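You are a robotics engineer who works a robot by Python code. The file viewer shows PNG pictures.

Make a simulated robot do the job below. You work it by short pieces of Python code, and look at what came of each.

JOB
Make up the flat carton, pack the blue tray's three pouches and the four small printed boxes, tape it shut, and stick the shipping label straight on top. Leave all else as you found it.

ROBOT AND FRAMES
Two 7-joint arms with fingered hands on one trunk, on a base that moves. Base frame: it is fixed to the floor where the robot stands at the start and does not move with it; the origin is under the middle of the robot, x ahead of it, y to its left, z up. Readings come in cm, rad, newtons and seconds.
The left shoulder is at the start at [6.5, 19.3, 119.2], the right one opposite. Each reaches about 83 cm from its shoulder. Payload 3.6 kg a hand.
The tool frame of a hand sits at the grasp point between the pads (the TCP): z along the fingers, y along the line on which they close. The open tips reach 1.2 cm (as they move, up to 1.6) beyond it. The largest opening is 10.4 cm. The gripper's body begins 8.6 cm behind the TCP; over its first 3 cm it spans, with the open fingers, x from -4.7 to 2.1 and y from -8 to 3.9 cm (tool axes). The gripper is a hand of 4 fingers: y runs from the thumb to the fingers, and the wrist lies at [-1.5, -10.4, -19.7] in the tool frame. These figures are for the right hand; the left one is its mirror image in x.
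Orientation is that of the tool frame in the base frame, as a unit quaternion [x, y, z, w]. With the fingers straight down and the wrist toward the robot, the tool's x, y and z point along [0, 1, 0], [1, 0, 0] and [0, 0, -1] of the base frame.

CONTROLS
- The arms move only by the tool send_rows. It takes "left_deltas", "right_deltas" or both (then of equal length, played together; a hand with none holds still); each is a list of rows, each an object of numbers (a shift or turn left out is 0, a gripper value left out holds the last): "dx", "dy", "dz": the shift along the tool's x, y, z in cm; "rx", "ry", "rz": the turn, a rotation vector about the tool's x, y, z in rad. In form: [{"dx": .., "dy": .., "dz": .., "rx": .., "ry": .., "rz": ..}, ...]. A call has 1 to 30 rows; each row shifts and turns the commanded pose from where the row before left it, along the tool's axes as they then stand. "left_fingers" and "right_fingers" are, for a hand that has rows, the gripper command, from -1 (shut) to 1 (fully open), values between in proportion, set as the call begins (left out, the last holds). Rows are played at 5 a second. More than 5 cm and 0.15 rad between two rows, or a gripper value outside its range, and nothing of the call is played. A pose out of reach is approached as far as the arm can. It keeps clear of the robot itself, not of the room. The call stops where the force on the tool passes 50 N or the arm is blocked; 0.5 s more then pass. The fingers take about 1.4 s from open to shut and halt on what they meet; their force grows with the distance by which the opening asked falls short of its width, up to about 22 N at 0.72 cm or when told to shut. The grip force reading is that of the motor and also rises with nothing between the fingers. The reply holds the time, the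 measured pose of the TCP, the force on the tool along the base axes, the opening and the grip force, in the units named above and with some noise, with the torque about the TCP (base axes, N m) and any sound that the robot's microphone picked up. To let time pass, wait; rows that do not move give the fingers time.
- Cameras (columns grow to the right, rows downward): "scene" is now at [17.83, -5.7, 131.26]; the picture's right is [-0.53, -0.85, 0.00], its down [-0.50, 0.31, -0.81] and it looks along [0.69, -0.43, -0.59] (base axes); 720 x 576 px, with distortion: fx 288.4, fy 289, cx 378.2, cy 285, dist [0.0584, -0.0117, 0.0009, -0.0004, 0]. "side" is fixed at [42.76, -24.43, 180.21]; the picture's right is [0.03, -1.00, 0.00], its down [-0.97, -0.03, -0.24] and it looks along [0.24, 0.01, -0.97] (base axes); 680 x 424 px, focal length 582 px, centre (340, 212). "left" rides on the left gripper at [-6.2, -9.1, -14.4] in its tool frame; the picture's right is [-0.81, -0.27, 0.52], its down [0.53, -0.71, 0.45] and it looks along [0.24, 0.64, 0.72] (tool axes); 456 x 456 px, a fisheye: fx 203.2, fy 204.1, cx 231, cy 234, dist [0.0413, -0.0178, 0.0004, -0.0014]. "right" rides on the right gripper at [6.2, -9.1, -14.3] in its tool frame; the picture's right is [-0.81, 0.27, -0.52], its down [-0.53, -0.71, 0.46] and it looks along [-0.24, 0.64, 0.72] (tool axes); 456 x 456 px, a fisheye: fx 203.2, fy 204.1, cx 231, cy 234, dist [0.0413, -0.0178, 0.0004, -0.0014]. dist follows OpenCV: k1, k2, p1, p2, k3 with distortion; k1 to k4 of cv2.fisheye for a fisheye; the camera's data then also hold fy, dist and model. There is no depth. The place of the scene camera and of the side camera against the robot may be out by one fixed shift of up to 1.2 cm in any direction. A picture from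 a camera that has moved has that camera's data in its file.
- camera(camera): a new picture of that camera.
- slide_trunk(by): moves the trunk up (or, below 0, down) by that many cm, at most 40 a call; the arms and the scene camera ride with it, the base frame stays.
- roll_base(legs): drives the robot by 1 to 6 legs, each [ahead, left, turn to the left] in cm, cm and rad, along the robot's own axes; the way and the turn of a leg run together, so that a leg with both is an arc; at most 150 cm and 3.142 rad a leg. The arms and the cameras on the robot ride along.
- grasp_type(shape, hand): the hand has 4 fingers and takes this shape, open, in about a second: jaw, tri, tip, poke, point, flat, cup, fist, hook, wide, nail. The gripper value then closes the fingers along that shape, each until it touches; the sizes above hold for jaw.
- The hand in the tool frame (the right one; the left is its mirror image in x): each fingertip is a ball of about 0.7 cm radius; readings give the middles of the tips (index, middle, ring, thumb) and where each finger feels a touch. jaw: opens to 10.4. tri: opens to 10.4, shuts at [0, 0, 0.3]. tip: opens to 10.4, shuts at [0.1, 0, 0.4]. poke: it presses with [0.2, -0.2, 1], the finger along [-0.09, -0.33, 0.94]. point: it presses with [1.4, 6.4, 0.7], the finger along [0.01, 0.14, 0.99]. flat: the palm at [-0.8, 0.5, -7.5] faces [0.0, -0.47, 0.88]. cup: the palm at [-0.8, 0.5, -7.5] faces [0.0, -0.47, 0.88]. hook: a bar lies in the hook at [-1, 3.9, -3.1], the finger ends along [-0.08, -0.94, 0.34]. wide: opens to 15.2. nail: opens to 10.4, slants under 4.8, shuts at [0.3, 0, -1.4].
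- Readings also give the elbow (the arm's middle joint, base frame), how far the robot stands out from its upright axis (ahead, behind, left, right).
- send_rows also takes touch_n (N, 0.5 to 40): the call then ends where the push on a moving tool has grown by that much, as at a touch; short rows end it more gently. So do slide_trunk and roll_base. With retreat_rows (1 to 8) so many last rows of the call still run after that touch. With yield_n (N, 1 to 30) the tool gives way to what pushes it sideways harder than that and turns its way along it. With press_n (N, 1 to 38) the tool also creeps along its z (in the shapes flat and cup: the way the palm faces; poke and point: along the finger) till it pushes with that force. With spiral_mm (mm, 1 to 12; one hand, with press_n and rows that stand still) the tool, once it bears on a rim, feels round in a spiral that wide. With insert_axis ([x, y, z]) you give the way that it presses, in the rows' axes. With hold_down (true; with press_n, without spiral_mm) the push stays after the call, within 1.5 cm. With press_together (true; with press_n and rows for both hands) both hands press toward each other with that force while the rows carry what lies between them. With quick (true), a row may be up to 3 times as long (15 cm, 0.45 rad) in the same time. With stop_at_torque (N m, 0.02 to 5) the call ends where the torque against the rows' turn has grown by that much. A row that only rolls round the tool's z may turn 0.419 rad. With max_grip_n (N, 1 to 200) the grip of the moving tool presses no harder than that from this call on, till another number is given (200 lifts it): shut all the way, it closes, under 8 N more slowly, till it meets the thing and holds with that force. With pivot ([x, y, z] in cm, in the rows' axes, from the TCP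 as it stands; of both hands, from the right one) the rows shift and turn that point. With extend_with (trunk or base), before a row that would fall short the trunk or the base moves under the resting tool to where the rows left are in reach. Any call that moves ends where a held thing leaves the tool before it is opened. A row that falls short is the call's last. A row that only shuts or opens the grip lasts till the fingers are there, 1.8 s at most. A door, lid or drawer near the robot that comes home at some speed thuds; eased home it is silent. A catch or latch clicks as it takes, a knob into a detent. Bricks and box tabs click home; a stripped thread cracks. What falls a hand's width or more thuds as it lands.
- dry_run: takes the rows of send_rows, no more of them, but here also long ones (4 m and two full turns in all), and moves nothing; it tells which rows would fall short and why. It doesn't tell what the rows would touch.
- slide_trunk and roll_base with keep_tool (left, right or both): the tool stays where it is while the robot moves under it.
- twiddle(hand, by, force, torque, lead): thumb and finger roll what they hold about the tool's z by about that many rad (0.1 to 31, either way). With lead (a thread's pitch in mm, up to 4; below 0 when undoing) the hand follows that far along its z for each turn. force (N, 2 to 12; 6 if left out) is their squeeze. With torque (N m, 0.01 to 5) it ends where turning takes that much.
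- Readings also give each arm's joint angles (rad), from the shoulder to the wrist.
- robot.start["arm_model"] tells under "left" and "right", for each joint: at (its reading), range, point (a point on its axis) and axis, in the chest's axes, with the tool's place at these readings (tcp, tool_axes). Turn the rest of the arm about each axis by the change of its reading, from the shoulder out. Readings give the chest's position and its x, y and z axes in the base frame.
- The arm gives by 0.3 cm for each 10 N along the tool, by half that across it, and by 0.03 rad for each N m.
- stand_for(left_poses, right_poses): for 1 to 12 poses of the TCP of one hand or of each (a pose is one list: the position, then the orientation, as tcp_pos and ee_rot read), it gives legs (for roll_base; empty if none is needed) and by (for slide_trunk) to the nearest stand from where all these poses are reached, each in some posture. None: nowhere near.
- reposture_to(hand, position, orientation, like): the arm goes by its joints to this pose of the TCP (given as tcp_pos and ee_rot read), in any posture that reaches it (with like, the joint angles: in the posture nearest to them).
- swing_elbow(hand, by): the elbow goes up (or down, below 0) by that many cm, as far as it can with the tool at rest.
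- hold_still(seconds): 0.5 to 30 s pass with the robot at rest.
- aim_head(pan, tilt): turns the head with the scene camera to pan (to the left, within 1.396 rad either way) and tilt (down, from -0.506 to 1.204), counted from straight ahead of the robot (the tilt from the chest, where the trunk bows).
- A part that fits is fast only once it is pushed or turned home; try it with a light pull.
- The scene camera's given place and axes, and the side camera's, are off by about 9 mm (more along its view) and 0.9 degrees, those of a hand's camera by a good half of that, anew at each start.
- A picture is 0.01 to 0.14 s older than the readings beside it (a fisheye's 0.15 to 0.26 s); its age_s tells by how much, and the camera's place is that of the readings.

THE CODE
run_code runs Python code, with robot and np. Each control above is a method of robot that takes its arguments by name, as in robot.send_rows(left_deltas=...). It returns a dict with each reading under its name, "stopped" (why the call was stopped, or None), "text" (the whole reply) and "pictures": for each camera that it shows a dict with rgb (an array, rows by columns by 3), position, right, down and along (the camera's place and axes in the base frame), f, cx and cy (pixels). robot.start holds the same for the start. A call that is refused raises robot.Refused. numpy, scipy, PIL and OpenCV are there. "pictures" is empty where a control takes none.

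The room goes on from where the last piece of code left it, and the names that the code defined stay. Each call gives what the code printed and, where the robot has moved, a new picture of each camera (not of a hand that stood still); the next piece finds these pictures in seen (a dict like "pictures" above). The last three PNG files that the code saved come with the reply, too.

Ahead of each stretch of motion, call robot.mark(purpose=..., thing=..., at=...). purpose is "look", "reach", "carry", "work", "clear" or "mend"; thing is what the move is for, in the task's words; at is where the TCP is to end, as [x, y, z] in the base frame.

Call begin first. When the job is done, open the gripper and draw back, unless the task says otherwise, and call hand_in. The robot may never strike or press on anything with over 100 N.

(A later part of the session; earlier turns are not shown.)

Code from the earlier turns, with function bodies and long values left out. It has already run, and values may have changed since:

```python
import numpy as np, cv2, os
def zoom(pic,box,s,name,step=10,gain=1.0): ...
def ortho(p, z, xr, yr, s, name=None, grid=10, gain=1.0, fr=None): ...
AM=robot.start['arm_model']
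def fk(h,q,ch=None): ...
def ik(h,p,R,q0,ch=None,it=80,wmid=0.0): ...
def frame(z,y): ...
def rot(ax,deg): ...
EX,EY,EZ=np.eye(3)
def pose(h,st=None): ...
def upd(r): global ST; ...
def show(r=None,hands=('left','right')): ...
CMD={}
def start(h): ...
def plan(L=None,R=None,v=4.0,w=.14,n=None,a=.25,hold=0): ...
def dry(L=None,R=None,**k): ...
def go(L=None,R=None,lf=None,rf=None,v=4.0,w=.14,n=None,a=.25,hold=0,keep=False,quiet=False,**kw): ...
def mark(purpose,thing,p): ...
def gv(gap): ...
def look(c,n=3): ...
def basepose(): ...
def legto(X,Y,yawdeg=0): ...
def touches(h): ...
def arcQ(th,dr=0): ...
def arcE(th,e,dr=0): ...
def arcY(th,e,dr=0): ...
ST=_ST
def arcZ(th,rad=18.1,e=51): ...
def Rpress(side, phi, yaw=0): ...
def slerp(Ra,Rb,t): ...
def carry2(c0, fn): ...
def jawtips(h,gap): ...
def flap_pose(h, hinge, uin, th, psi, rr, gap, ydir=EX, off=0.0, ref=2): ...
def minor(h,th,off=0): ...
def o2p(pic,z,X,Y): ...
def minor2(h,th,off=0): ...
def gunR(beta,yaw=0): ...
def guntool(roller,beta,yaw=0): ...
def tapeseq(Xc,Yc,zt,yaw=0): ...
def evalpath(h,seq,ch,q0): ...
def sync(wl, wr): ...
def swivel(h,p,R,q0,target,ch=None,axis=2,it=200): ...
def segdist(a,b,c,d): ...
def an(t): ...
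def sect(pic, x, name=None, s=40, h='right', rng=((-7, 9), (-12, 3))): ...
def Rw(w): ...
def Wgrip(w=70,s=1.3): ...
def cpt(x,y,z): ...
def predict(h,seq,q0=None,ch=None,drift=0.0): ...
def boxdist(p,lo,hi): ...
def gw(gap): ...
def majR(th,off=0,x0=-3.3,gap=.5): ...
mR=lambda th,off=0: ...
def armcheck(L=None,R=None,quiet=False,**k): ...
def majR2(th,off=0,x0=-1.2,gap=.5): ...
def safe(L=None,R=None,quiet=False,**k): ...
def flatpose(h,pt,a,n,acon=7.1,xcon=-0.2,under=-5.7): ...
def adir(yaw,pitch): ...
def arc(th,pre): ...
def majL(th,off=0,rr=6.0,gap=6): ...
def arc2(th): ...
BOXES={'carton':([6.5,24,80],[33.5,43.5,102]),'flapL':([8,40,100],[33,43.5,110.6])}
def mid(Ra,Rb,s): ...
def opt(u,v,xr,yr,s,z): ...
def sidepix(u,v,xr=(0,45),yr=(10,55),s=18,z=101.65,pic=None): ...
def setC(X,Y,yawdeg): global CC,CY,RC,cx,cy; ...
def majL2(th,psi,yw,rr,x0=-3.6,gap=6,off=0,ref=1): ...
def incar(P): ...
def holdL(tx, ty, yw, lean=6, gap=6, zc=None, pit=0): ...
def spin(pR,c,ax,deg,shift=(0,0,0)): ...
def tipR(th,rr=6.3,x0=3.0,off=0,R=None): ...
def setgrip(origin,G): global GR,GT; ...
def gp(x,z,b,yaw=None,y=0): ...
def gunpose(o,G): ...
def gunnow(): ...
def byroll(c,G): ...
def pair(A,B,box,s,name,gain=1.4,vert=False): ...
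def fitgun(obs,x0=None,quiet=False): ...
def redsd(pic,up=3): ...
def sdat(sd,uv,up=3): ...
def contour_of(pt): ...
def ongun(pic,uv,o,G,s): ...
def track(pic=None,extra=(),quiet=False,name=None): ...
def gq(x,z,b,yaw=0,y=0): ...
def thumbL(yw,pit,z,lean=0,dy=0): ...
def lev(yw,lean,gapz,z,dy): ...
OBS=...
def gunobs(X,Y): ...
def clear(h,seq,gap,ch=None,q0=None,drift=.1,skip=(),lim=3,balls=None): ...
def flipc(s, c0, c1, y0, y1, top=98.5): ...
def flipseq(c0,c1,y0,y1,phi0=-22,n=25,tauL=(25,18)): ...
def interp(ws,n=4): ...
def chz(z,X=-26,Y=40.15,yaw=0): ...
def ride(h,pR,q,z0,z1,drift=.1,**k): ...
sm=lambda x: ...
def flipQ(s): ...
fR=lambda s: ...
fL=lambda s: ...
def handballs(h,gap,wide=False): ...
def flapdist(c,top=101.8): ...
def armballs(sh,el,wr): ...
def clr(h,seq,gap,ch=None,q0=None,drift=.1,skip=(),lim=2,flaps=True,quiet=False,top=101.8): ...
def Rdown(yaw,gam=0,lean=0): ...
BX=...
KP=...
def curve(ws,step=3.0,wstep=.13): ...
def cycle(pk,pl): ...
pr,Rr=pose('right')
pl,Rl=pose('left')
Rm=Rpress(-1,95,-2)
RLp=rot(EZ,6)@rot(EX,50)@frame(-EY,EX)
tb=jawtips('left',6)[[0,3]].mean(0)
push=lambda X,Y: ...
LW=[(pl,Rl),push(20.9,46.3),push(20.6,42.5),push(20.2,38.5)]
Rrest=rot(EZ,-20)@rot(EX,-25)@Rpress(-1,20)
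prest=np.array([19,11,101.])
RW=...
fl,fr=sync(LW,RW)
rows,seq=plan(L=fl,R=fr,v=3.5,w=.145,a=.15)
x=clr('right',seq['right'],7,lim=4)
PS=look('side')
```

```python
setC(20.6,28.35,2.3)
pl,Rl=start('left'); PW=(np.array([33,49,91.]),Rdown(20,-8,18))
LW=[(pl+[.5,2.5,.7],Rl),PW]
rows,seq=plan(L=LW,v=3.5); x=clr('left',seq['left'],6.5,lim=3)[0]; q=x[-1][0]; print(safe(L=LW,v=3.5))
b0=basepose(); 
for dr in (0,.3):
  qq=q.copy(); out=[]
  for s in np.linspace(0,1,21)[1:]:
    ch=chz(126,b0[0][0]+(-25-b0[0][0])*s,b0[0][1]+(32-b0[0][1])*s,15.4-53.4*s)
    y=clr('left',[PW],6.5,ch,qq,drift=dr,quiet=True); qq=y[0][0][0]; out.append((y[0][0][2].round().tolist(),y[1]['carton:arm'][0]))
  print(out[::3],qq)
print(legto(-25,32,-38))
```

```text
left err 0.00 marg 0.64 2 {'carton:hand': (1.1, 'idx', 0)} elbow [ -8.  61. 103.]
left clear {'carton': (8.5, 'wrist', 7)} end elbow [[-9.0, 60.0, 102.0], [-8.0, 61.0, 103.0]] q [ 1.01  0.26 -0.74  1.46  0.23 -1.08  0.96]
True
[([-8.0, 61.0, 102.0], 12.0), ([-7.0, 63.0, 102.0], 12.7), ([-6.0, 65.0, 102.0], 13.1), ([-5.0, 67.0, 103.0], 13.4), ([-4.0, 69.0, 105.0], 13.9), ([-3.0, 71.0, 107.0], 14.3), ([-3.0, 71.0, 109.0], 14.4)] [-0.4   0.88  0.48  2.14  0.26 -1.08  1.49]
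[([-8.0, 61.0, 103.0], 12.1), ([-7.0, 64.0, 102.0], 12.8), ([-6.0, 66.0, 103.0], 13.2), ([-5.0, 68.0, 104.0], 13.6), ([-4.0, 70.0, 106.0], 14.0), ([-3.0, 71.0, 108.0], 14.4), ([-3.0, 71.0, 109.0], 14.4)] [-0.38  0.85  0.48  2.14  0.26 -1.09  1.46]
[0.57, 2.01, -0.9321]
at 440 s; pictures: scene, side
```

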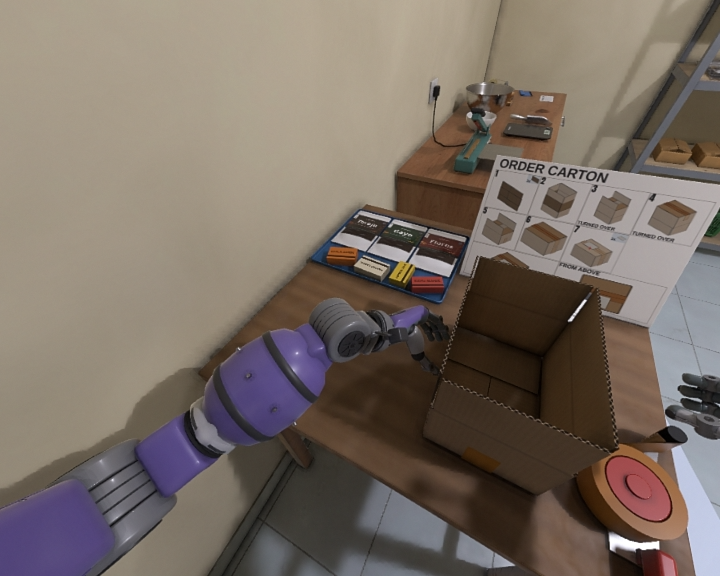

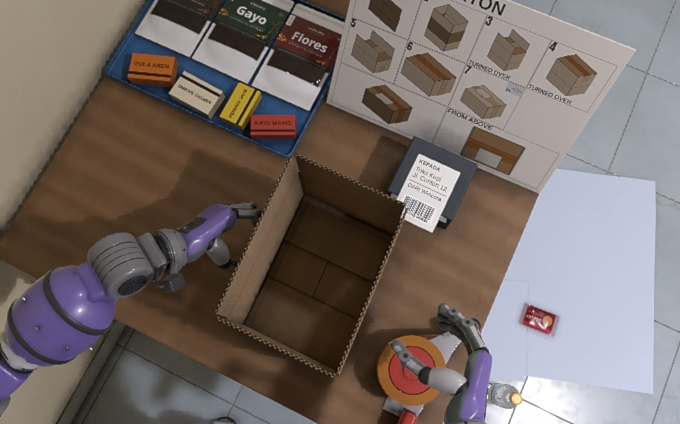

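```python
PW=(np.array([38.5,47.5,89.5]),Rdown(24,-5,15)); LW=[(pl+[.5,2.5,.7],Rl),PW]
if safe(L=LW,v=3.8):
    mark('reach','red box',np.array([41.6,48,82.6]))
    r=go(L=LW,v=3.8,lf=gv(6.6))
    PL0=look('left')
    if not r['stopped']:
        r=robot.roll_base(legs=[legto(-25,32,-38)],keep_tool='left'); upd(r); show(r); CMD.clear(); print(basepose())
        r=robot.aim_head(pan=1.0,tilt=0.8); upd(r)
PL=look('left'); ortho(PL,83,(33,73),(40,85),20,'a.png',grid=5,gain=1.3)
```

```text
left clear {'carton': (5.8, 'wrist', 8)} end elbow [[-3.0, 56.0, 106.0], [-3.0, 57.0, 107.0]] q [ 1.19  0.07 -0.8   1.04  0.22 -1.    0.98]
t 442.3 stopped: None
  > left joints allow a turn about the tool's z of: [1.047, -0.873]
  > stops so far: 2
left p [38.34 47.53 89.61] z [ 0.18 -0.2  -0.96] y [0.9  0.42 0.08] F [ 0.17 -0.14  0.5 ] M [ 0.02  0.02 -0.01] gap 6.49 grip 0.2
    q [ 1.16  0.04 -0.7   1.05  0.17 -1.02  0.9 ] elbow [ -3.15  56.14 105.79]
    err left [-0.16  0.03  0.11] 0.4 rows 9
t 450.3 stopped: None
  > stops so far: 2
left p [38.84 46.61 89.63] z [ 0.18 -0.21 -0.96] y [0.91 0.41 0.08] F [ 0.43 -0.46  0.2 ] M [-0.03  0.02  0.  ] gap 6.49 grip 0.1
    q [-0.07  0.96  0.27  1.91  0.32 -1.15  1.46] elbow [  3.38  66.9  108.58]
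right p [-14.57 -15.9  100.77] z [ 0.87  0.25 -0.42] y [ 0.12 -0.94 -0.32] F [-0.55  0.96 -0.7 ] M [ 0.01  0.02 -0.02] gap 6.85 grip 0.1
    q [ 1.83  1.88 -2.12  2.34  0.01 -0.31  2.85] elbow [-58.8   -4.81 124.64]
(array([-25.4 ,  32.04]), np.float64(-0.6831583455054064))
at 452 s; pictures: scene, right, left, side, a.png
```

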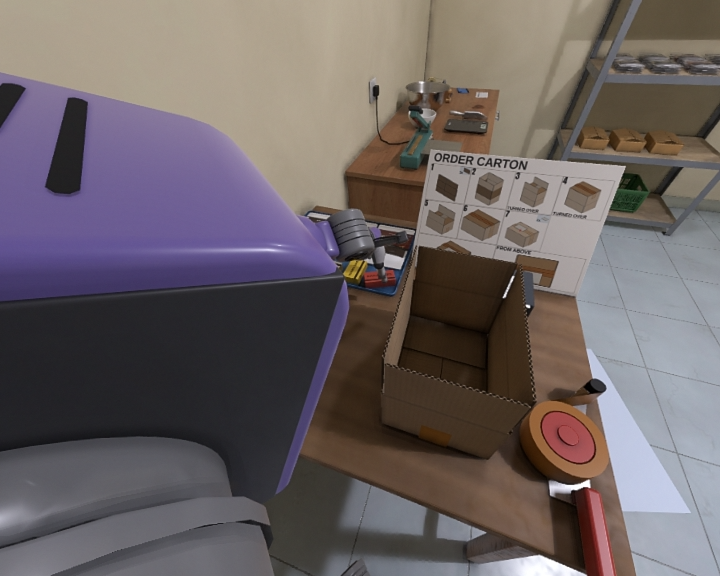

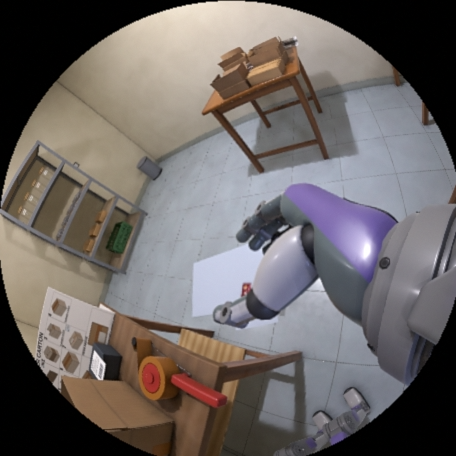

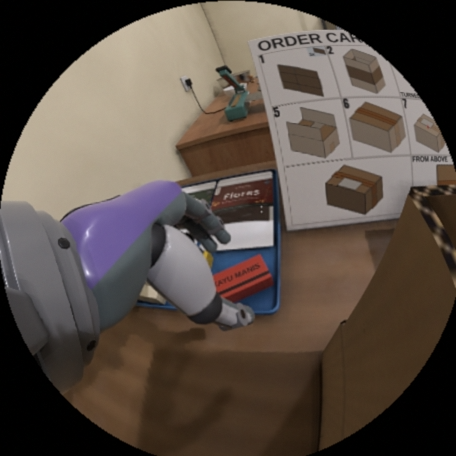

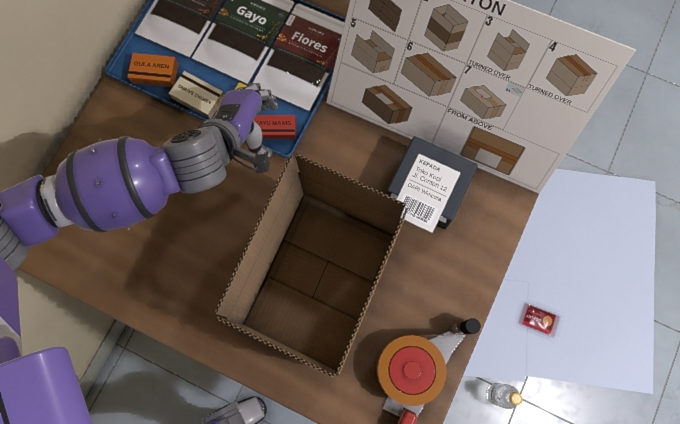

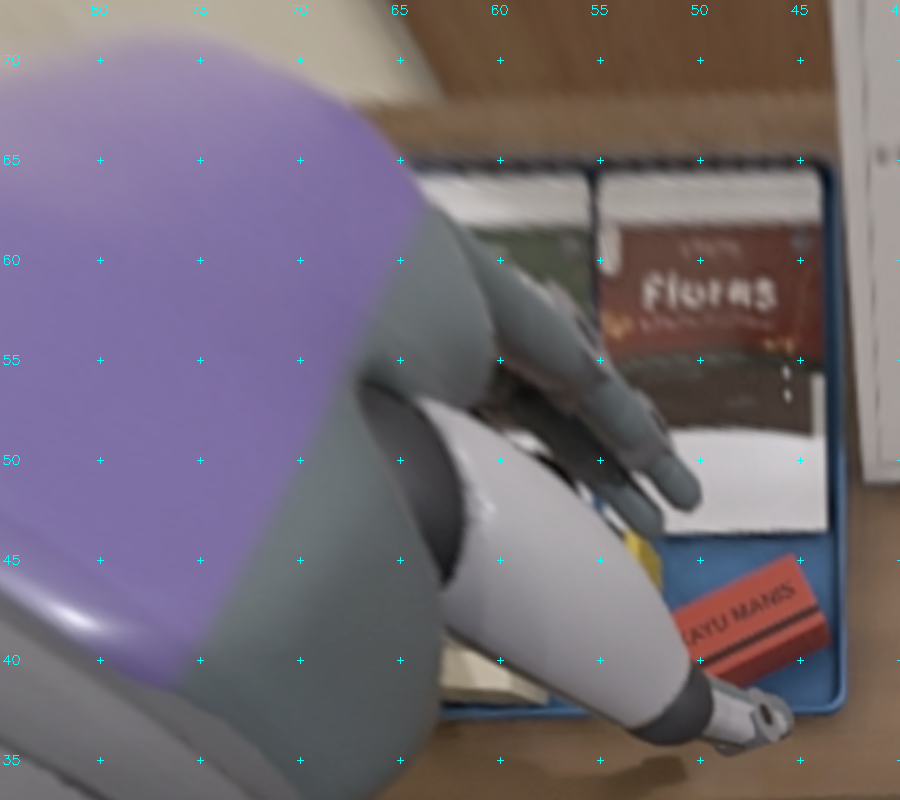

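```python
BX={'orange':(42.3,73.9,20,4.4,8.2),'cream':(41.2,63.85,-3,5.3,8.5),'yellow':(42.65,55.5,-90,4.5,7.8),'red':(41.9,48.15,26,3.55,7.85)}
BOXES.clear()
def pickpose(k,lean,gam=0,z=82.3):
    X,Y,yw,w,l=BX[k]; R=Rdown(yw,gam,lean); return np.array([X,Y,z])-R[:,0]*np.array([1,1,0])*.35,R
def held(k,pk):
    X,Y,yw,w,l=BX[k]; c=np.array([[a*w/2,b*l/2,zz] for a in(-1,1) for b in(-1,1) for zz in(80.3,83)])@rot(EZ,yw).T+[X,Y,0]
    return (c-pk[0])@pk[1]
def placepose(HC,x,y,zlow,gam,lean,yaw=.5):
    R=Rdown(yaw,gam,lean); W=HC@R.T; p=cpt(x,y,0)-W.mean(0); p[2]=zlow-W[:,2].min(); return p,R
def toCarton(pk,pl_,lean,yaw=.5,zt=106.5):
    a=pk[0]; b=pl_[0]; Rh=Rdown(yaw,-14,lean*.6)
    return [(a+[-.3,0,4],pk[1]),(np.r_[a[:2]*.72+b[:2]*.28+[0,1],99],mid(pk[1],Rh,.55)),(np.r_[a[:2]*.25+b[:2]*.75+[0,1.0],zt],Rh),(np.r_[b[:2]+[0,.4],102],Rdown(yaw,-3,lean*.8)),(np.r_[b[:2]+[0,.15],93],mid(Rdown(yaw,-3,lean*.8),pl_[1],.75)),pl_]
def chk(ws,gap,HC=None,h='left',**k):
    rows,seq=plan(**{'L' if h=='left' else 'R':ws},**k); s=seq[h]
    pr_,best,err,mar=clr(h,s,gap,skip=('tray','table'),lim=2); b2=clr(h,s,gap,skip=('tray','table'),drift=.3,quiet=True)[1]
    hd=9
    if HC is not None:
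        E=np.array([HC[i]*t+HC[j]*(1-t) for i in range(len(HC)) for j in range(i+1) for t in(0,.25,.5,.75)])
        ds=[min(flapdist(p+R@e) for e in E) for p,R in s]; hd=min(ds); print('  held-flap',round(hd,2),int(np.argmin(ds)),'rows',len(s))
    ok=dry(**{'L' if h=='left' else 'R':ws},quiet=True,**k) and min(best['wall'][0],b2['wall'][0])>2.5 and best['carton:hand'][0]>0 and best['carton:arm'][0]>.3 and hd>.15
    return ok
pk=pickpose('red',15); HC=held('red',pk); pl_=placepose(HC,4.2,-4.3,82.0,15,15); print(pl_[0])
LW=[(pk[0]+[-.3,0,4],pk[1]),pk]
if chk(LW,6.5,v=2.2):
    r=go(L=LW,v=2.2,lf=gv(6.2))
    if not r['stopped']:
        r=robot.send_rows(left_deltas=[{}],left_fingers=-1,max_grip_n=10); upd(r); show(r,('left',))
print(chk(toCarton(pk,pl_,15),4,HC,v=4.2))
```

```text
[25.11 23.88 84.42]
left err 0.00 marg 0.68 4 {'carton:hand': (1.2, 'cam', 0)} elbow [  5.  64. 106.]
t 453.2 stopped: None
  > left_touch: [-, -, -, [0.6, -4.2, 1.04]]
  > left joints allow a turn about the tool's z of: [0.698, -1.92]
  > stops so far: 2
left p [42.1  48.08 82.37] z [ 0.11 -0.23 -0.97] y [ 0.9   0.43 -0.  ] F [0.06 0.36 2.1 ] M [-0.05  0.08 -0.02] gap 6.14 grip 0.1
    q [ 0.14  0.91  0.08  1.56  0.37 -0.98  1.36] elbow [  5.42  63.89 106.84]
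    err left [0.06 0.24 0.07] 0.5 rows 5
t 455.1 stopped: None
  > left_mean force: [0.37, 0.07, 0.63]
  > left_touch: [[-0.57, 1.65, 0.38], [1.17, 1.74, 0.41], [2.82, 1.61, -0.02], [-0.18, -2.1, 0.3]]
  > right_mean force: [0.0, -0.16, -0.04]
  > left joints allow a turn about the tool's z of: [0.698, -1.92]
  > stops so far: 2
left p [41.98 47.9  82.26] z [ 0.11 -0.23 -0.97] y [ 0.9   0.43 -0.  ] F [ 0.94  1.31 -0.4 ] M [-0.06  0.01  0.  ] gap 3.32 grip 10.0
    q [ 0.14  0.91  0.08  1.56  0.37 -0.97  1.36] elbow [  5.47  63.9  106.46]
left err 0.01 marg 0.07 4 {'carton:hand': (0.1, 'thumb', 7), 'carton:arm': (-0.8, 'fore', 19)} elbow [ 10.  58. 106.]
  held-flap 0.07 8 rows 20
False
at 455 s; pictures: scene, left, side
```

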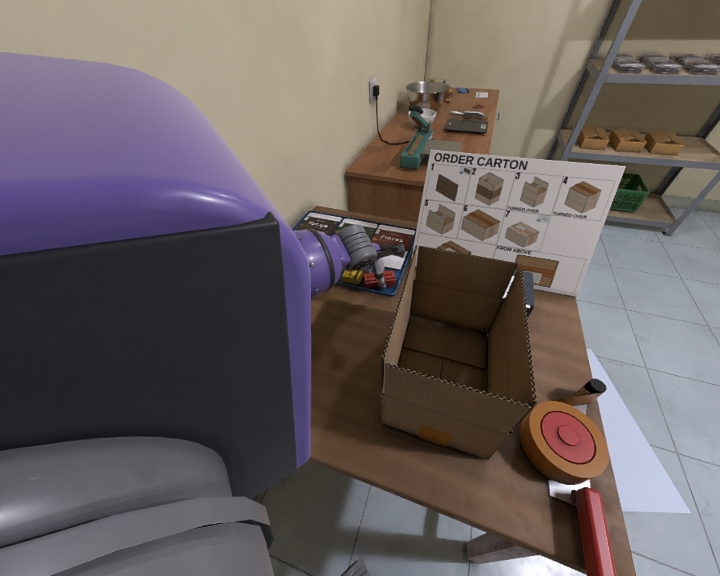

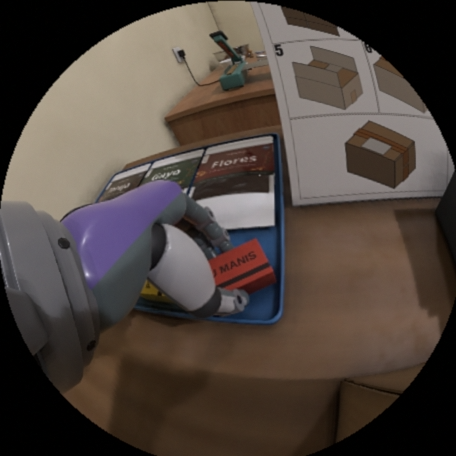

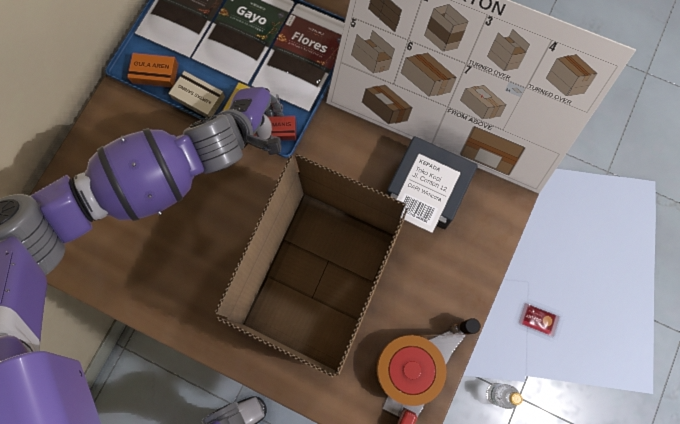

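```python
import inspect
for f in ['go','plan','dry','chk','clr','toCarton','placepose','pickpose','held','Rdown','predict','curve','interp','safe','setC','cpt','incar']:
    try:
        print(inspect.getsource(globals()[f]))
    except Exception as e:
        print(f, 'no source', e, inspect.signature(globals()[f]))
```

```text
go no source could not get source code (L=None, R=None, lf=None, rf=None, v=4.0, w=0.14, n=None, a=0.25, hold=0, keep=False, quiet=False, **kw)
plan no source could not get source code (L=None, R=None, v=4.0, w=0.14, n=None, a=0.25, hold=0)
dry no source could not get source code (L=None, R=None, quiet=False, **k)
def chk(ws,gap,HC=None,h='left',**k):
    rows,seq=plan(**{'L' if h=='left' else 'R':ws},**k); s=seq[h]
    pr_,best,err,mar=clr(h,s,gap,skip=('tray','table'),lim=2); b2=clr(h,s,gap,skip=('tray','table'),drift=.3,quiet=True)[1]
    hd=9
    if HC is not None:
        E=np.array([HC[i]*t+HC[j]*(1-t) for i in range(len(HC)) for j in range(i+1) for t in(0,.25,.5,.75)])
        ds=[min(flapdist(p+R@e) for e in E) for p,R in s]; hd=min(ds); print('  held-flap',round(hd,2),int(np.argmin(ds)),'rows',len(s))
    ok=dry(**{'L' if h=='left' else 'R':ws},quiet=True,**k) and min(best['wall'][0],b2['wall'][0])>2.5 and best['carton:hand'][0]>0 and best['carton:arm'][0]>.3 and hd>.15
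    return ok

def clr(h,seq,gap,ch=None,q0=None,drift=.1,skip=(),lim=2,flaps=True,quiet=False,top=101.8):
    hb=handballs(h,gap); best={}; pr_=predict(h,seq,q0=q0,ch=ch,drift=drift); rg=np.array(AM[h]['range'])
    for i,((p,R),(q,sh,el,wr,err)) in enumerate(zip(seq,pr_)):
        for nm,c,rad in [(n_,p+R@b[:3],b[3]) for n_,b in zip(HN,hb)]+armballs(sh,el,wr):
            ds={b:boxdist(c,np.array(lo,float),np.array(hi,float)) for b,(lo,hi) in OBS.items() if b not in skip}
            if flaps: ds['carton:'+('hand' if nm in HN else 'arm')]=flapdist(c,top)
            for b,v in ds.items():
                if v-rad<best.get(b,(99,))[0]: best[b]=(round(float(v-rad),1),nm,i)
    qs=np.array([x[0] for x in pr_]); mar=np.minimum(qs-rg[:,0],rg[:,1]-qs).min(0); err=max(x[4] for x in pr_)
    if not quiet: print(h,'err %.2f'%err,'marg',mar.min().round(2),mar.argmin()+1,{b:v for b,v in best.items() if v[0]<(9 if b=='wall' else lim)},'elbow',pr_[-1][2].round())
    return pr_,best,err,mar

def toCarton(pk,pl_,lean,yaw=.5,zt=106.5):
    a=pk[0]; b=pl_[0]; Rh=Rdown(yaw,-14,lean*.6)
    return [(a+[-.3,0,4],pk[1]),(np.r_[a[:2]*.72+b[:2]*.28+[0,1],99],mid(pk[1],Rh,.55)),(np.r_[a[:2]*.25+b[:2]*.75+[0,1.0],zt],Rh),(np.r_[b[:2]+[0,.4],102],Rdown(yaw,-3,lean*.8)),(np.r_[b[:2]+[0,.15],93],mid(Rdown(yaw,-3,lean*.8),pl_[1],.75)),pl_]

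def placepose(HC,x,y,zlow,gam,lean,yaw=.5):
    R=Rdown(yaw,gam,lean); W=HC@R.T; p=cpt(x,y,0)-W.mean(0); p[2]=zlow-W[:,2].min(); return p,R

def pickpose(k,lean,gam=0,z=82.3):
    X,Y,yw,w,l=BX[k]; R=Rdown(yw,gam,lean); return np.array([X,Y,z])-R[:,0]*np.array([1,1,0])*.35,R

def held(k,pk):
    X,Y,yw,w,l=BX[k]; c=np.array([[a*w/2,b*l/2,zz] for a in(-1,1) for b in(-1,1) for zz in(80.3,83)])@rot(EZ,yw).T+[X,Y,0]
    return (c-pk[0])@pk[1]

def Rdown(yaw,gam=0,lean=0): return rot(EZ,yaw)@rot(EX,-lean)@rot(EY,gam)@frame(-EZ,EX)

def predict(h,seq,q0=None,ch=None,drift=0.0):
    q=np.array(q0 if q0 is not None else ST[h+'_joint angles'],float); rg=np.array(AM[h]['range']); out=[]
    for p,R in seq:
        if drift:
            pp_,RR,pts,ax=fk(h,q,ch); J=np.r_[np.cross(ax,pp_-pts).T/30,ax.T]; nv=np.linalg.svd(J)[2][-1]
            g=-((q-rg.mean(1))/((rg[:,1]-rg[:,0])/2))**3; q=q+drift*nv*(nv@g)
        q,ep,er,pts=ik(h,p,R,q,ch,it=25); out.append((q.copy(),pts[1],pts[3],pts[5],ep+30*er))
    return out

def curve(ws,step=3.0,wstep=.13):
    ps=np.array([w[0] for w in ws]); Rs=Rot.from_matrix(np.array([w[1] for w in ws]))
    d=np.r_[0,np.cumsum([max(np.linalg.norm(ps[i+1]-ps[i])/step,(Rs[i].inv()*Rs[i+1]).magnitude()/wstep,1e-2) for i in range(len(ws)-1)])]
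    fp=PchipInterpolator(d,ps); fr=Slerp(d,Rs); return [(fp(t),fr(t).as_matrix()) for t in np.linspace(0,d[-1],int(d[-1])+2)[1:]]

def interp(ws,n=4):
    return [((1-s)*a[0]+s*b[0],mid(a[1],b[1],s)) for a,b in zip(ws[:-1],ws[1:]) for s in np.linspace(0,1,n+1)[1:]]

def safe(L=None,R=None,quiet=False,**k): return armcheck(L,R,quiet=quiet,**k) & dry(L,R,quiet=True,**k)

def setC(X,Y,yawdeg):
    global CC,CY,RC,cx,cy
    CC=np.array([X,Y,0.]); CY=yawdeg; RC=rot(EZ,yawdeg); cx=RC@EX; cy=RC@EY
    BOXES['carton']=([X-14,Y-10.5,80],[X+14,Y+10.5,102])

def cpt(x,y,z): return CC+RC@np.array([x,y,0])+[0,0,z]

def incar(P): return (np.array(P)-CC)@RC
at 455 s; pictures: none, as the robot has not moved
```

```python
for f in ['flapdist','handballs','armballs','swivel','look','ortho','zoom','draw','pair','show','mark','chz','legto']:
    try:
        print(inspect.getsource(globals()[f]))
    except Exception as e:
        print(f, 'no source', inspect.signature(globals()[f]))
print(OBS)
print(ST.keys())
ps=look('side','s.png'); pl=look('left','l.png'); pc=look('scene','c.png')
```

```text
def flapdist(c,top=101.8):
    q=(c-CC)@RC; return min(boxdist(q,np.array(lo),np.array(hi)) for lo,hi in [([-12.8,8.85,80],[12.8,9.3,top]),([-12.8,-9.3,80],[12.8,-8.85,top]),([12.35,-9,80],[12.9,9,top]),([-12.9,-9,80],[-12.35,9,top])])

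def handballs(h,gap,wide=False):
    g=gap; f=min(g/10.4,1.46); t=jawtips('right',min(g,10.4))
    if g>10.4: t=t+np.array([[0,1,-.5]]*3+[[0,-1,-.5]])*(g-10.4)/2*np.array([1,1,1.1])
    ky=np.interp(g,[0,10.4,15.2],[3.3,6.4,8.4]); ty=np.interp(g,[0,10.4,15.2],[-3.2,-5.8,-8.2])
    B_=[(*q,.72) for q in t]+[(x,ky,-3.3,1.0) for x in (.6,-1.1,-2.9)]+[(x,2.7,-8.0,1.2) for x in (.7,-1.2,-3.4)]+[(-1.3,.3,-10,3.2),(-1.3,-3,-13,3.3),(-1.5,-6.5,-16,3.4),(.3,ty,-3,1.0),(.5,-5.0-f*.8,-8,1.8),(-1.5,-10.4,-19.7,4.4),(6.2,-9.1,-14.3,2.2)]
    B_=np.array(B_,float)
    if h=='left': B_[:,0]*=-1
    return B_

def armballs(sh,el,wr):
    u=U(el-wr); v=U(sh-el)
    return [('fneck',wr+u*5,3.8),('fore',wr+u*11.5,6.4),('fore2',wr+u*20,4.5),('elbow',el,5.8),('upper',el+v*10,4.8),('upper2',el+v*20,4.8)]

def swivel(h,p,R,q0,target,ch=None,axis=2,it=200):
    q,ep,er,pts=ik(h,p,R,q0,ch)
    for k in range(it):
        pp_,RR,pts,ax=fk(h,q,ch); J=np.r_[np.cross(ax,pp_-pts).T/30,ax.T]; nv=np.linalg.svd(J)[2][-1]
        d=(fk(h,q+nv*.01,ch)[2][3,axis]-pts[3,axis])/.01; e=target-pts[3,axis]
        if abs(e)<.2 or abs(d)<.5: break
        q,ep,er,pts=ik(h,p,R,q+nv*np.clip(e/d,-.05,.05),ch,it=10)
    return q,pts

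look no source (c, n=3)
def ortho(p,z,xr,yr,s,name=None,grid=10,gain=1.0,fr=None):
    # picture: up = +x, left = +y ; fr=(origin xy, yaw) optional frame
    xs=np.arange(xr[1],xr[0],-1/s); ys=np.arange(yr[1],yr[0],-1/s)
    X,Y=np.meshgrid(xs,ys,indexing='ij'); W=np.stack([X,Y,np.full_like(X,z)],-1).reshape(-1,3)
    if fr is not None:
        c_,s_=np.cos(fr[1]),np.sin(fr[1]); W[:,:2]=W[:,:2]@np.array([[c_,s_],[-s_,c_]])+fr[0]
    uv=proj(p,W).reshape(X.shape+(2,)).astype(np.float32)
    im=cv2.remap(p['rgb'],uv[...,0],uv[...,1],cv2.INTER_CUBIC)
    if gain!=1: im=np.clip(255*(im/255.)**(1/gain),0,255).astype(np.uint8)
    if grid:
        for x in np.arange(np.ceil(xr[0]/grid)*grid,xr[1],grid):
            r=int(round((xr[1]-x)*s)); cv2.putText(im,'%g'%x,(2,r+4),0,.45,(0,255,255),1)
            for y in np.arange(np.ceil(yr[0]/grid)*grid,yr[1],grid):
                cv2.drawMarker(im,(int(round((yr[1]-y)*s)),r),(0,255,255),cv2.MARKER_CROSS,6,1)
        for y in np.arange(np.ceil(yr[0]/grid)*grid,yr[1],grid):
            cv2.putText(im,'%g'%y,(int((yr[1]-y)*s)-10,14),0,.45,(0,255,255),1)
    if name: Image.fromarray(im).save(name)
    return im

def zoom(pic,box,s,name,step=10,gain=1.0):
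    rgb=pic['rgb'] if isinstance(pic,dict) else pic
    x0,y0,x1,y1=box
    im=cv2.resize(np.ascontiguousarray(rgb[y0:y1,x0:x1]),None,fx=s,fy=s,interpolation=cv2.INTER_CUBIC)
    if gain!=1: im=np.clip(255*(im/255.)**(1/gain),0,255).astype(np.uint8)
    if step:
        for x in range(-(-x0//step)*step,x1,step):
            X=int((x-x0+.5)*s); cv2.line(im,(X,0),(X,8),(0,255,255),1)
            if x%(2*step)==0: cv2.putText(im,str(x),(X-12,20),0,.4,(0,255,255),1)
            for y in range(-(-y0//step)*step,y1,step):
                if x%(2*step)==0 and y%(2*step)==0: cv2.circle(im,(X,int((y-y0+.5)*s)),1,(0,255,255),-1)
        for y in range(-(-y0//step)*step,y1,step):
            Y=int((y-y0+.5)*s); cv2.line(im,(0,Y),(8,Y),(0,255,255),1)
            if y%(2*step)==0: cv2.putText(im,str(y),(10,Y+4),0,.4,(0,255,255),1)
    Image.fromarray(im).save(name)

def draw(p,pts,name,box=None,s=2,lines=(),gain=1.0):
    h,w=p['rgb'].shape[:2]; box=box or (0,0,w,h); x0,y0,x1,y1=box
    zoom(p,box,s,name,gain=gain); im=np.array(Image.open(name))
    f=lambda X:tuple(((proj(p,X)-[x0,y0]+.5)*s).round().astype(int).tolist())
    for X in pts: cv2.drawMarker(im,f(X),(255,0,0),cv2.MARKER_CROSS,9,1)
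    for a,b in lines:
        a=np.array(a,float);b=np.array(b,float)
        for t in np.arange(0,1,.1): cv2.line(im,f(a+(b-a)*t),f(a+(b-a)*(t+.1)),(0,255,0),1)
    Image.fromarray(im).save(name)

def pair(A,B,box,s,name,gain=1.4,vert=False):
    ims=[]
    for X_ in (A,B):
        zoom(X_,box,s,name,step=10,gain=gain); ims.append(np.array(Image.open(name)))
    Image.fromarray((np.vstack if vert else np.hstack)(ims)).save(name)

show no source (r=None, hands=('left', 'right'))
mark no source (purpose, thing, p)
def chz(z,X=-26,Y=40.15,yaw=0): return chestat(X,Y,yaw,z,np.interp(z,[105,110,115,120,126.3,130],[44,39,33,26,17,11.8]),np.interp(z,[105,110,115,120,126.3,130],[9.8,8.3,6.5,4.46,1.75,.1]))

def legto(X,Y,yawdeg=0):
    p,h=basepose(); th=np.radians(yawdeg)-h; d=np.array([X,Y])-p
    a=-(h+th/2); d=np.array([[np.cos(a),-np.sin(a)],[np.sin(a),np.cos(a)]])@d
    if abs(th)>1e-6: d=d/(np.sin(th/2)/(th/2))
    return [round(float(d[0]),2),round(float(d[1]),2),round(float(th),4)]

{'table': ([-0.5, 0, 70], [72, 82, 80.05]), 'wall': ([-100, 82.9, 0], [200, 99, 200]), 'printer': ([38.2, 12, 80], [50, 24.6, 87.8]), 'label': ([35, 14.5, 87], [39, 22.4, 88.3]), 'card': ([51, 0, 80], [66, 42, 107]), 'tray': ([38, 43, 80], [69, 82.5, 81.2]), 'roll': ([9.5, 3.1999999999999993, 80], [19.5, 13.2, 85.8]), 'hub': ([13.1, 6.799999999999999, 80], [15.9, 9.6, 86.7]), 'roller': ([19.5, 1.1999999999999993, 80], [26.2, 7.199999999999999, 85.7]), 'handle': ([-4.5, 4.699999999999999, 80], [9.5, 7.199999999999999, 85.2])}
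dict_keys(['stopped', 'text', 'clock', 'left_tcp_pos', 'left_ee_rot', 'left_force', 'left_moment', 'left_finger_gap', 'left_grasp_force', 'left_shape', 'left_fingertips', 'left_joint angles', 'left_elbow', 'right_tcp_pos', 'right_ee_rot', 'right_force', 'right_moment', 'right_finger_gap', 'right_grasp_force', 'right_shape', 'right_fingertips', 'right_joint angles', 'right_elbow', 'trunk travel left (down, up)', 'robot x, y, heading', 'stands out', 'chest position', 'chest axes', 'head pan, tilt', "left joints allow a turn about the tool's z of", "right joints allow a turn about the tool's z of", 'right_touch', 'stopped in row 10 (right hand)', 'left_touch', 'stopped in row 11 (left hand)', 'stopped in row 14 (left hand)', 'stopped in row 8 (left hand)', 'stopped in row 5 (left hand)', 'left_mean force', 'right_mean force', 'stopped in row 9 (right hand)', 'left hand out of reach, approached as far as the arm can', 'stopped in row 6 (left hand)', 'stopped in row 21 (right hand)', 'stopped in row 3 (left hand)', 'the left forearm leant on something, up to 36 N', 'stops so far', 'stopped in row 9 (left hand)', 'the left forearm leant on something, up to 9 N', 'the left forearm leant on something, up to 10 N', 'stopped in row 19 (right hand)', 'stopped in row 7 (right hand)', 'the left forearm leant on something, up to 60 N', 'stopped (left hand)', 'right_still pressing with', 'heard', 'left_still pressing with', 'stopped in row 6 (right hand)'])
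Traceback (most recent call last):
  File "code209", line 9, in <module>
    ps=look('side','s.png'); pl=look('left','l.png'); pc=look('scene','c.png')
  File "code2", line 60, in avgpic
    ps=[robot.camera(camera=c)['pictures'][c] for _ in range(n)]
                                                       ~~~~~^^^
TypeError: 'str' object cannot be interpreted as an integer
at 455 s; pictures: none, as the robot has not moved
```

```python
ps=look('side'); pl=look('left'); pc=look('scene')
zoom(ps,(0,0,680,424),2,'s.png',step=0); zoom(pl,(0,0,456,456),2,'l.png',step=0); zoom(pc,(0,0,720,576),1.5,'c.png',step=0)
show()
```

```text
left p [41.98 47.9  82.26] z [ 0.11 -0.23 -0.97] y [ 0.9   0.43 -0.  ] F [ 0.94  1.31 -0.4 ] M [-0.06  0.01  0.  ] gap 3.32 grip 10.0
    q [ 0.14  0.91  0.08  1.56  0.37 -0.97  1.36] elbow [  5.47  63.9  106.46]
right p [-14.54 -15.87 100.78] z [ 0.87  0.25 -0.42] y [ 0.12 -0.94 -0.32] F [ 0.67 -0.02 -0.1 ] M [ 0.04 -0.01  0.04] gap 6.85 grip 0.0
    q [ 1.83  1.88 -2.12  2.34  0.01 -0.31  2.85] elbow [-58.8   -4.81 124.64]
at 455 s; pictures: s.png, l.png, c.png
```

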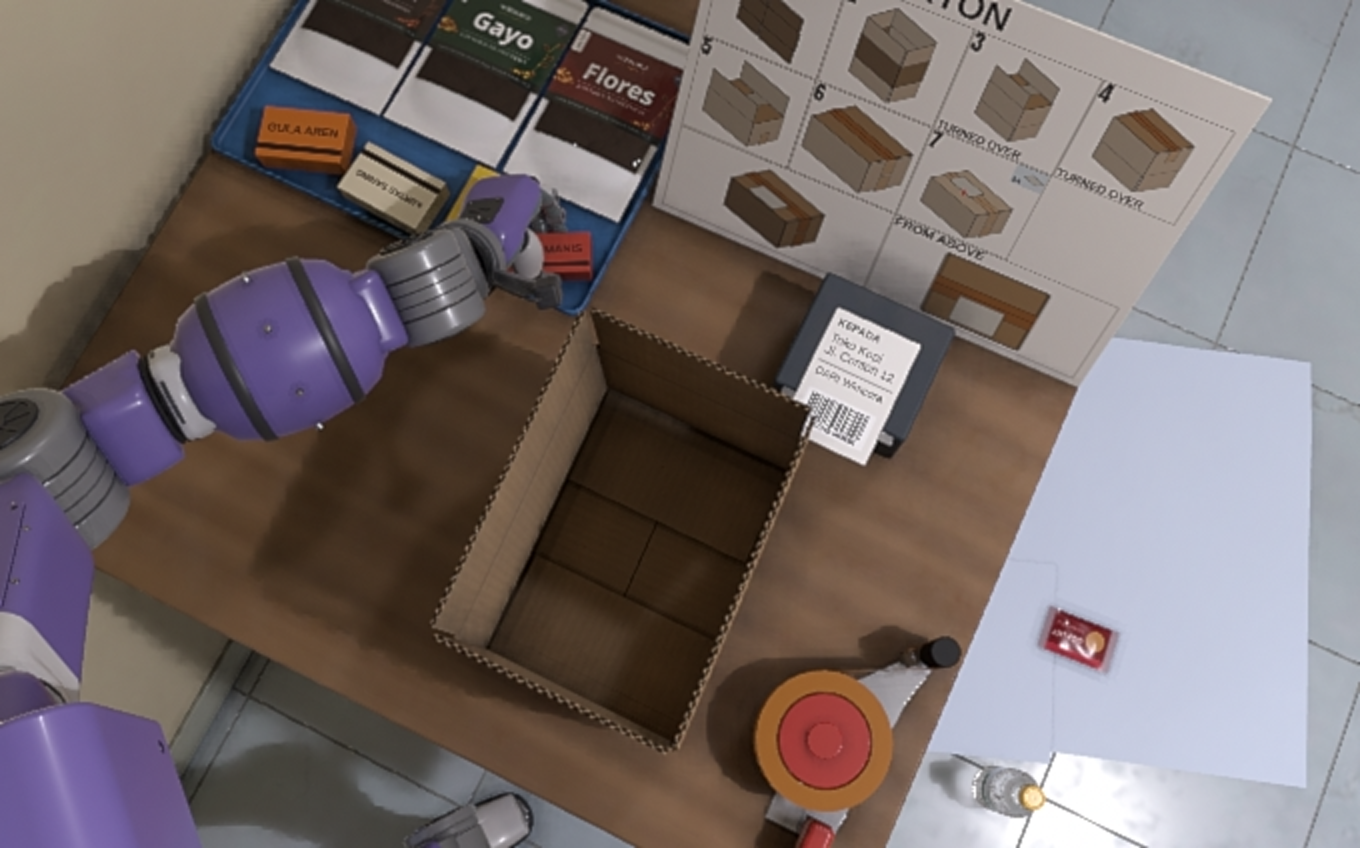

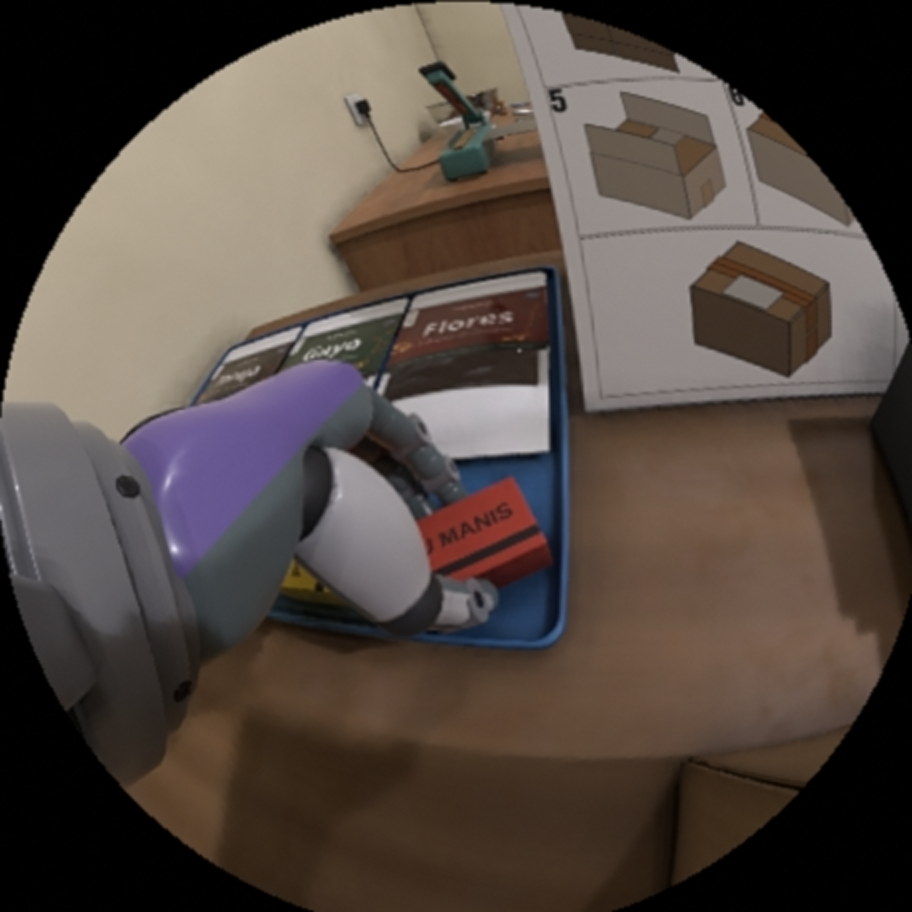

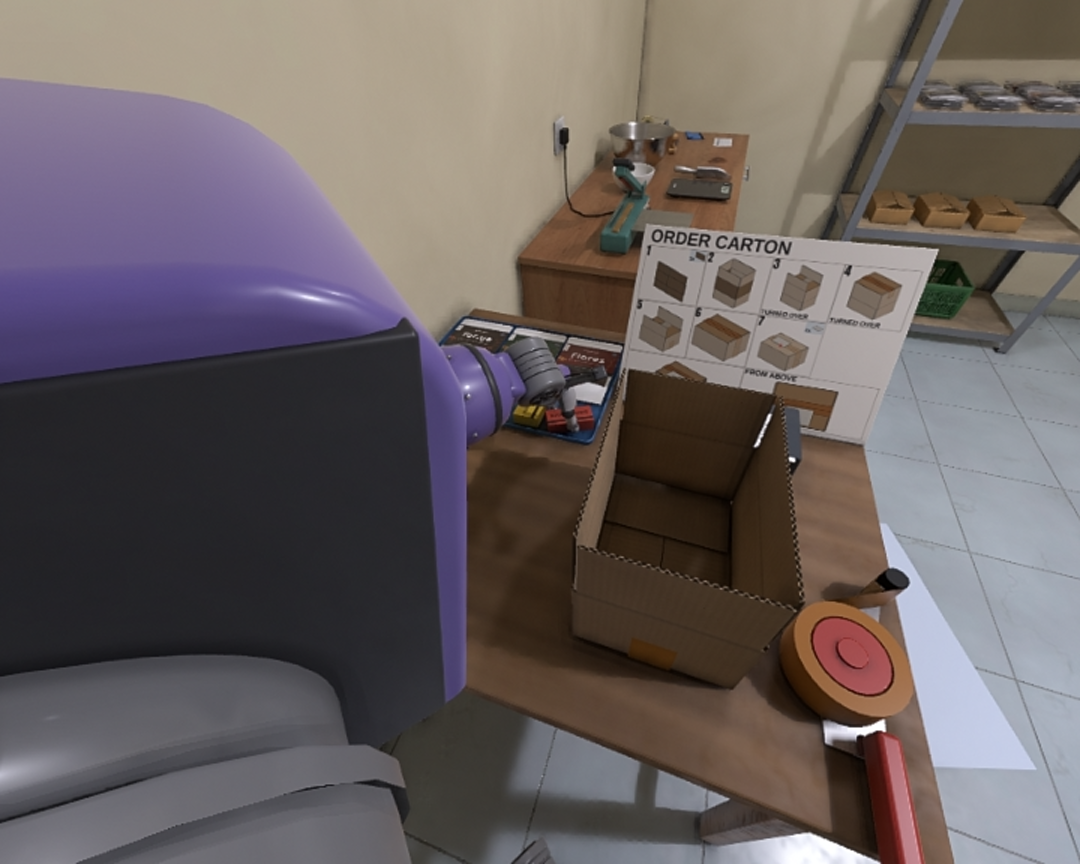

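```python
def toCarton(pk,pl_,lean,yaw=.5,zt=106.0):
    a=pk[0]; b=pl_[0]; Rh=Rdown(yaw,-14,lean*.6)
    return [(a+[-.3,0,4],pk[1]),(np.r_[a[0]-2.0,a[1]-.1*(a[1]-44),99],mid(pk[1],Rh,.55)),(np.r_[a[0]*.65+b[0]*.35,max(41,a[1]*.5+b[1]*.5),zt-.4],Rh),(np.r_[b[:2]+[1.0,3.0 if b[1]<28 else 1.0],zt-.4],Rh),(np.r_[b[:2]+[0,.4],101],Rdown(yaw,-3,lean*.8)),(np.r_[b[:2]+[0,.15],93],mid(Rdown(yaw,-3,lean*.8),pl_[1],.75)),pl_]
pk=pose('left') if False else pk
for ez in (106.5,110,113,116):
    q0,pts=swivel('left',*pk,np.array(ST['left_joint angles']),ez)
    print('elbow',pts[3].round(1),q0.round(2))
    for zl,gam in((82,15),(82,20),(82.6,20)):
        p_=placepose(HC,4.2,-4.3,zl,gam,15)
        rows,seq=plan(L=toCarton(pk,p_,15),v=4.2); s=seq['left']
        print(' ',zl,gam,p_[0].round(1),end=' '); clr('left',s,4,q0=q0,skip=('tray','table'),lim=3)
```

```text
elbow [  5.3  63.7 106.3] [ 0.15  0.9   0.08  1.55  0.37 -0.97  1.36]
  82 15 [25.1 23.9 84.4] left err 0.01 marg 0.03 4 {'wall': (7.8, 'elbow', 7), 'carton:hand': (0.4, 'cam', 22)} elbow [ 21.  50. 127.]
  82 20 [25.2 23.9 84.5] left err 0.01 marg 0.03 4 {'wall': (7.8, 'elbow', 7), 'carton:hand': (0.4, 'cam', 22)} elbow [ 21.  50. 127.]
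  82.6 20 [25.2 23.9 85.1] left err 0.01 marg 0.03 4 {'wall': (7.8, 'elbow', 7), 'carton:hand': (0.6, 'cam', 22)} elbow [ 21.  50. 128.]
elbow [  7.4  65.2 110. ] [ 0.15  1.06 -0.1   1.55  0.41 -0.91  1.56]
  82 15 [25.1 23.9 84.4] left err 0.01 marg 0.03 4 {'wall': (6.8, 'elbow', 7), 'carton:hand': (0.4, 'cam', 22)} elbow [ 21.  51. 126.]
  82 20 [25.2 23.9 84.5] left err 0.01 marg 0.03 4 {'wall': (6.8, 'elbow', 7), 'carton:hand': (0.4, 'cam', 22)} elbow [ 21.  50. 127.]
  82.6 20 [25.2 23.9 85.1] left err 0.01 marg 0.03 4 {'wall': (6.8, 'elbow', 7), 'carton:hand': (0.6, 'cam', 22)} elbow [ 21.  51. 127.]
elbow [  9.2  65.6 112.9] [ 0.2   1.18 -0.28  1.55  0.44 -0.85  1.71]
  82 15 [25.1 23.9 84.4] left err 0.01 marg 0.03 4 {'wall': (6.6, 'elbow', 7), 'carton:hand': (0.4, 'cam', 22)} elbow [ 21.  51. 126.]
  82 20 [25.2 23.9 84.5] left err 0.01 marg 0.03 4 {'wall': (6.6, 'elbow', 6), 'carton:hand': (0.4, 'cam', 22)} elbow [ 21.  51. 127.]
  82.6 20 [25.2 23.9 85.1] left err 0.01 marg 0.03 4 {'wall': (6.6, 'elbow', 7), 'carton:hand': (0.6, 'cam', 22)} elbow [ 21.  51. 127.]
elbow [ 11.1  65.4 115.9] [ 0.36  1.3  -0.57  1.55  0.45 -0.79  1.88]
  82 15 [25.1 23.9 84.4] left err 0.01 marg 0.03 4 {'carton:hand': (0.4, 'cam', 22)} elbow [ 21.  50. 126.]
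  82 20 [25.2 23.9 84.5] left err 0.01 marg 0.03 4 {'carton:hand': (0.4, 'cam', 22)} elbow [ 21.  50. 127.]
  82.6 20 [25.2 23.9 85.1] left err 0.01 marg 0.03 4 {'carton:hand': (0.6, 'cam', 22)} elbow [ 21.  50. 128.]
at 455 s; pictures: none, as the robot has not moved
```

```python
pl_=placepose(HC,4.2,-4.2,82.0,17,15)
ws=toCarton(pk,pl_,15)
print([w[0].round(1) for w in ws])
print(chk(ws,4,HC,v=4.2))
rows,seq=plan(L=ws,v=4.2); s=seq['left']
for dr in (0,.1,.3):
    pr_,best,err,mar=clr('left',s,4,skip=('tray','table'),drift=dr,lim=3)
    print([int(x[2][2]) for x in pr_]); print([round(x[0][3],2) for x in pr_])
print(AM['left']['range'])
```

```text
[array([41.7, 47.8, 86.3]), array([40. , 47.5, 99. ]), array([ 36.1,  41. , 105.6]), array([ 26.1,  27. , 105.6]), array([ 25.1,  24.4, 101. ]), array([25.1, 24.1, 93. ]), array([25.1, 24. , 84.5])]
left err 0.01 marg 0.03 4 {'wall': (7.8, 'elbow', 7), 'carton:hand': (0.5, 'cam', 22)} elbow [ 21.  50. 127.]
  held-flap 0.53 22 rows 23
True
left err 0.01 marg 0.03 4 {'wall': (7.6, 'elbow', 7), 'carton:hand': (0.5, 'cam', 22)} elbow [ 21.  50. 127.]
[106, 107, 108, 109, 111, 112, 113, 114, 115, 116, 118, 125, 134, 136, 137, 135, 134, 132, 131, 129, 128, 127, 127]
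[np.float64(1.58), np.float64(1.62), np.float64(1.68), np.float64(1.76), np.float64(1.85), np.float64(1.93), np.float64(2.0), np.float64(2.1), np.float64(2.19), np.float64(2.27), np.float64(2.35), np.float64(2.42), np.float64(2.46), np.float64(2.48), np.float64(2.46), np.float64(2.38), np.float64(2.3), np.float64(2.2), np.float64(2.11), np.float64(2.05), np.float64(1.99), np.float64(1.95), np.float64(1.93)]
left err 0.01 marg 0.03 4 {'wall': (7.8, 'elbow', 7), 'carton:hand': (0.5, 'cam', 22)} elbow [ 21.  50. 127.]
[106, 107, 108, 109, 111, 112, 113, 113, 114, 115, 117, 126, 135, 136, 137, 135, 134, 132, 131, 129, 128, 127, 126]
[np.float64(1.58), np.float64(1.62), np.float64(1.68), np.float64(1.76), np.float64(1.85), np.float64(1.93), np.float64(2.0), np.float64(2.1), np.float64(2.19), np.float64(2.27), np.float64(2.35), np.float64(2.42), np.float64(2.46), np.float64(2.48), np.float64(2.46), np.float64(2.38), np.float64(2.3), np.float64(2.2), np.float64(2.11), np.float64(2.05), np.float64(1.99), np.float64(1.95), np.float64(1.93)]
left err 0.01 marg 0.03 4 {'wall': (8.1, 'elbow', 7), 'carton:hand': (0.5, 'cam', 22), 'carton:arm': (-0.3, 'fore', 22)} elbow [ 11.  58. 107.]
[106, 107, 107, 109, 110, 111, 112, 113, 113, 114, 116, 121, 115, 112, 110, 109, 109, 109, 109, 108, 108, 107, 107]
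[np.float64(1.58), np.float64(1.62), np.float64(1.68), np.float64(1.76), np.float64(1.85), np.float64(1.93), np.float64(2.0), np.float64(2.1), np.float64(2.19), np.float64(2.27), np.float64(2.35), np.float64(2.42), np.float64(2.46), np.float64(2.48), np.float64(2.46), np.float64(2.38), np.float64(2.3), np.float64(2.2), np.float64(2.11), np.float64(2.05), np.float64(1.99), np.float64(1.95), np.float64(1.93)]
[[-1.15192, 2.96706], [-0.40143, 2.56563], [-2.56563, 2.56563], [0.03491, 2.51327], [-2.86234, 2.86234], [-2.00713, 2.00713], [-3.00197, 3.00197]]
at 455 s; pictures: scene, side
```

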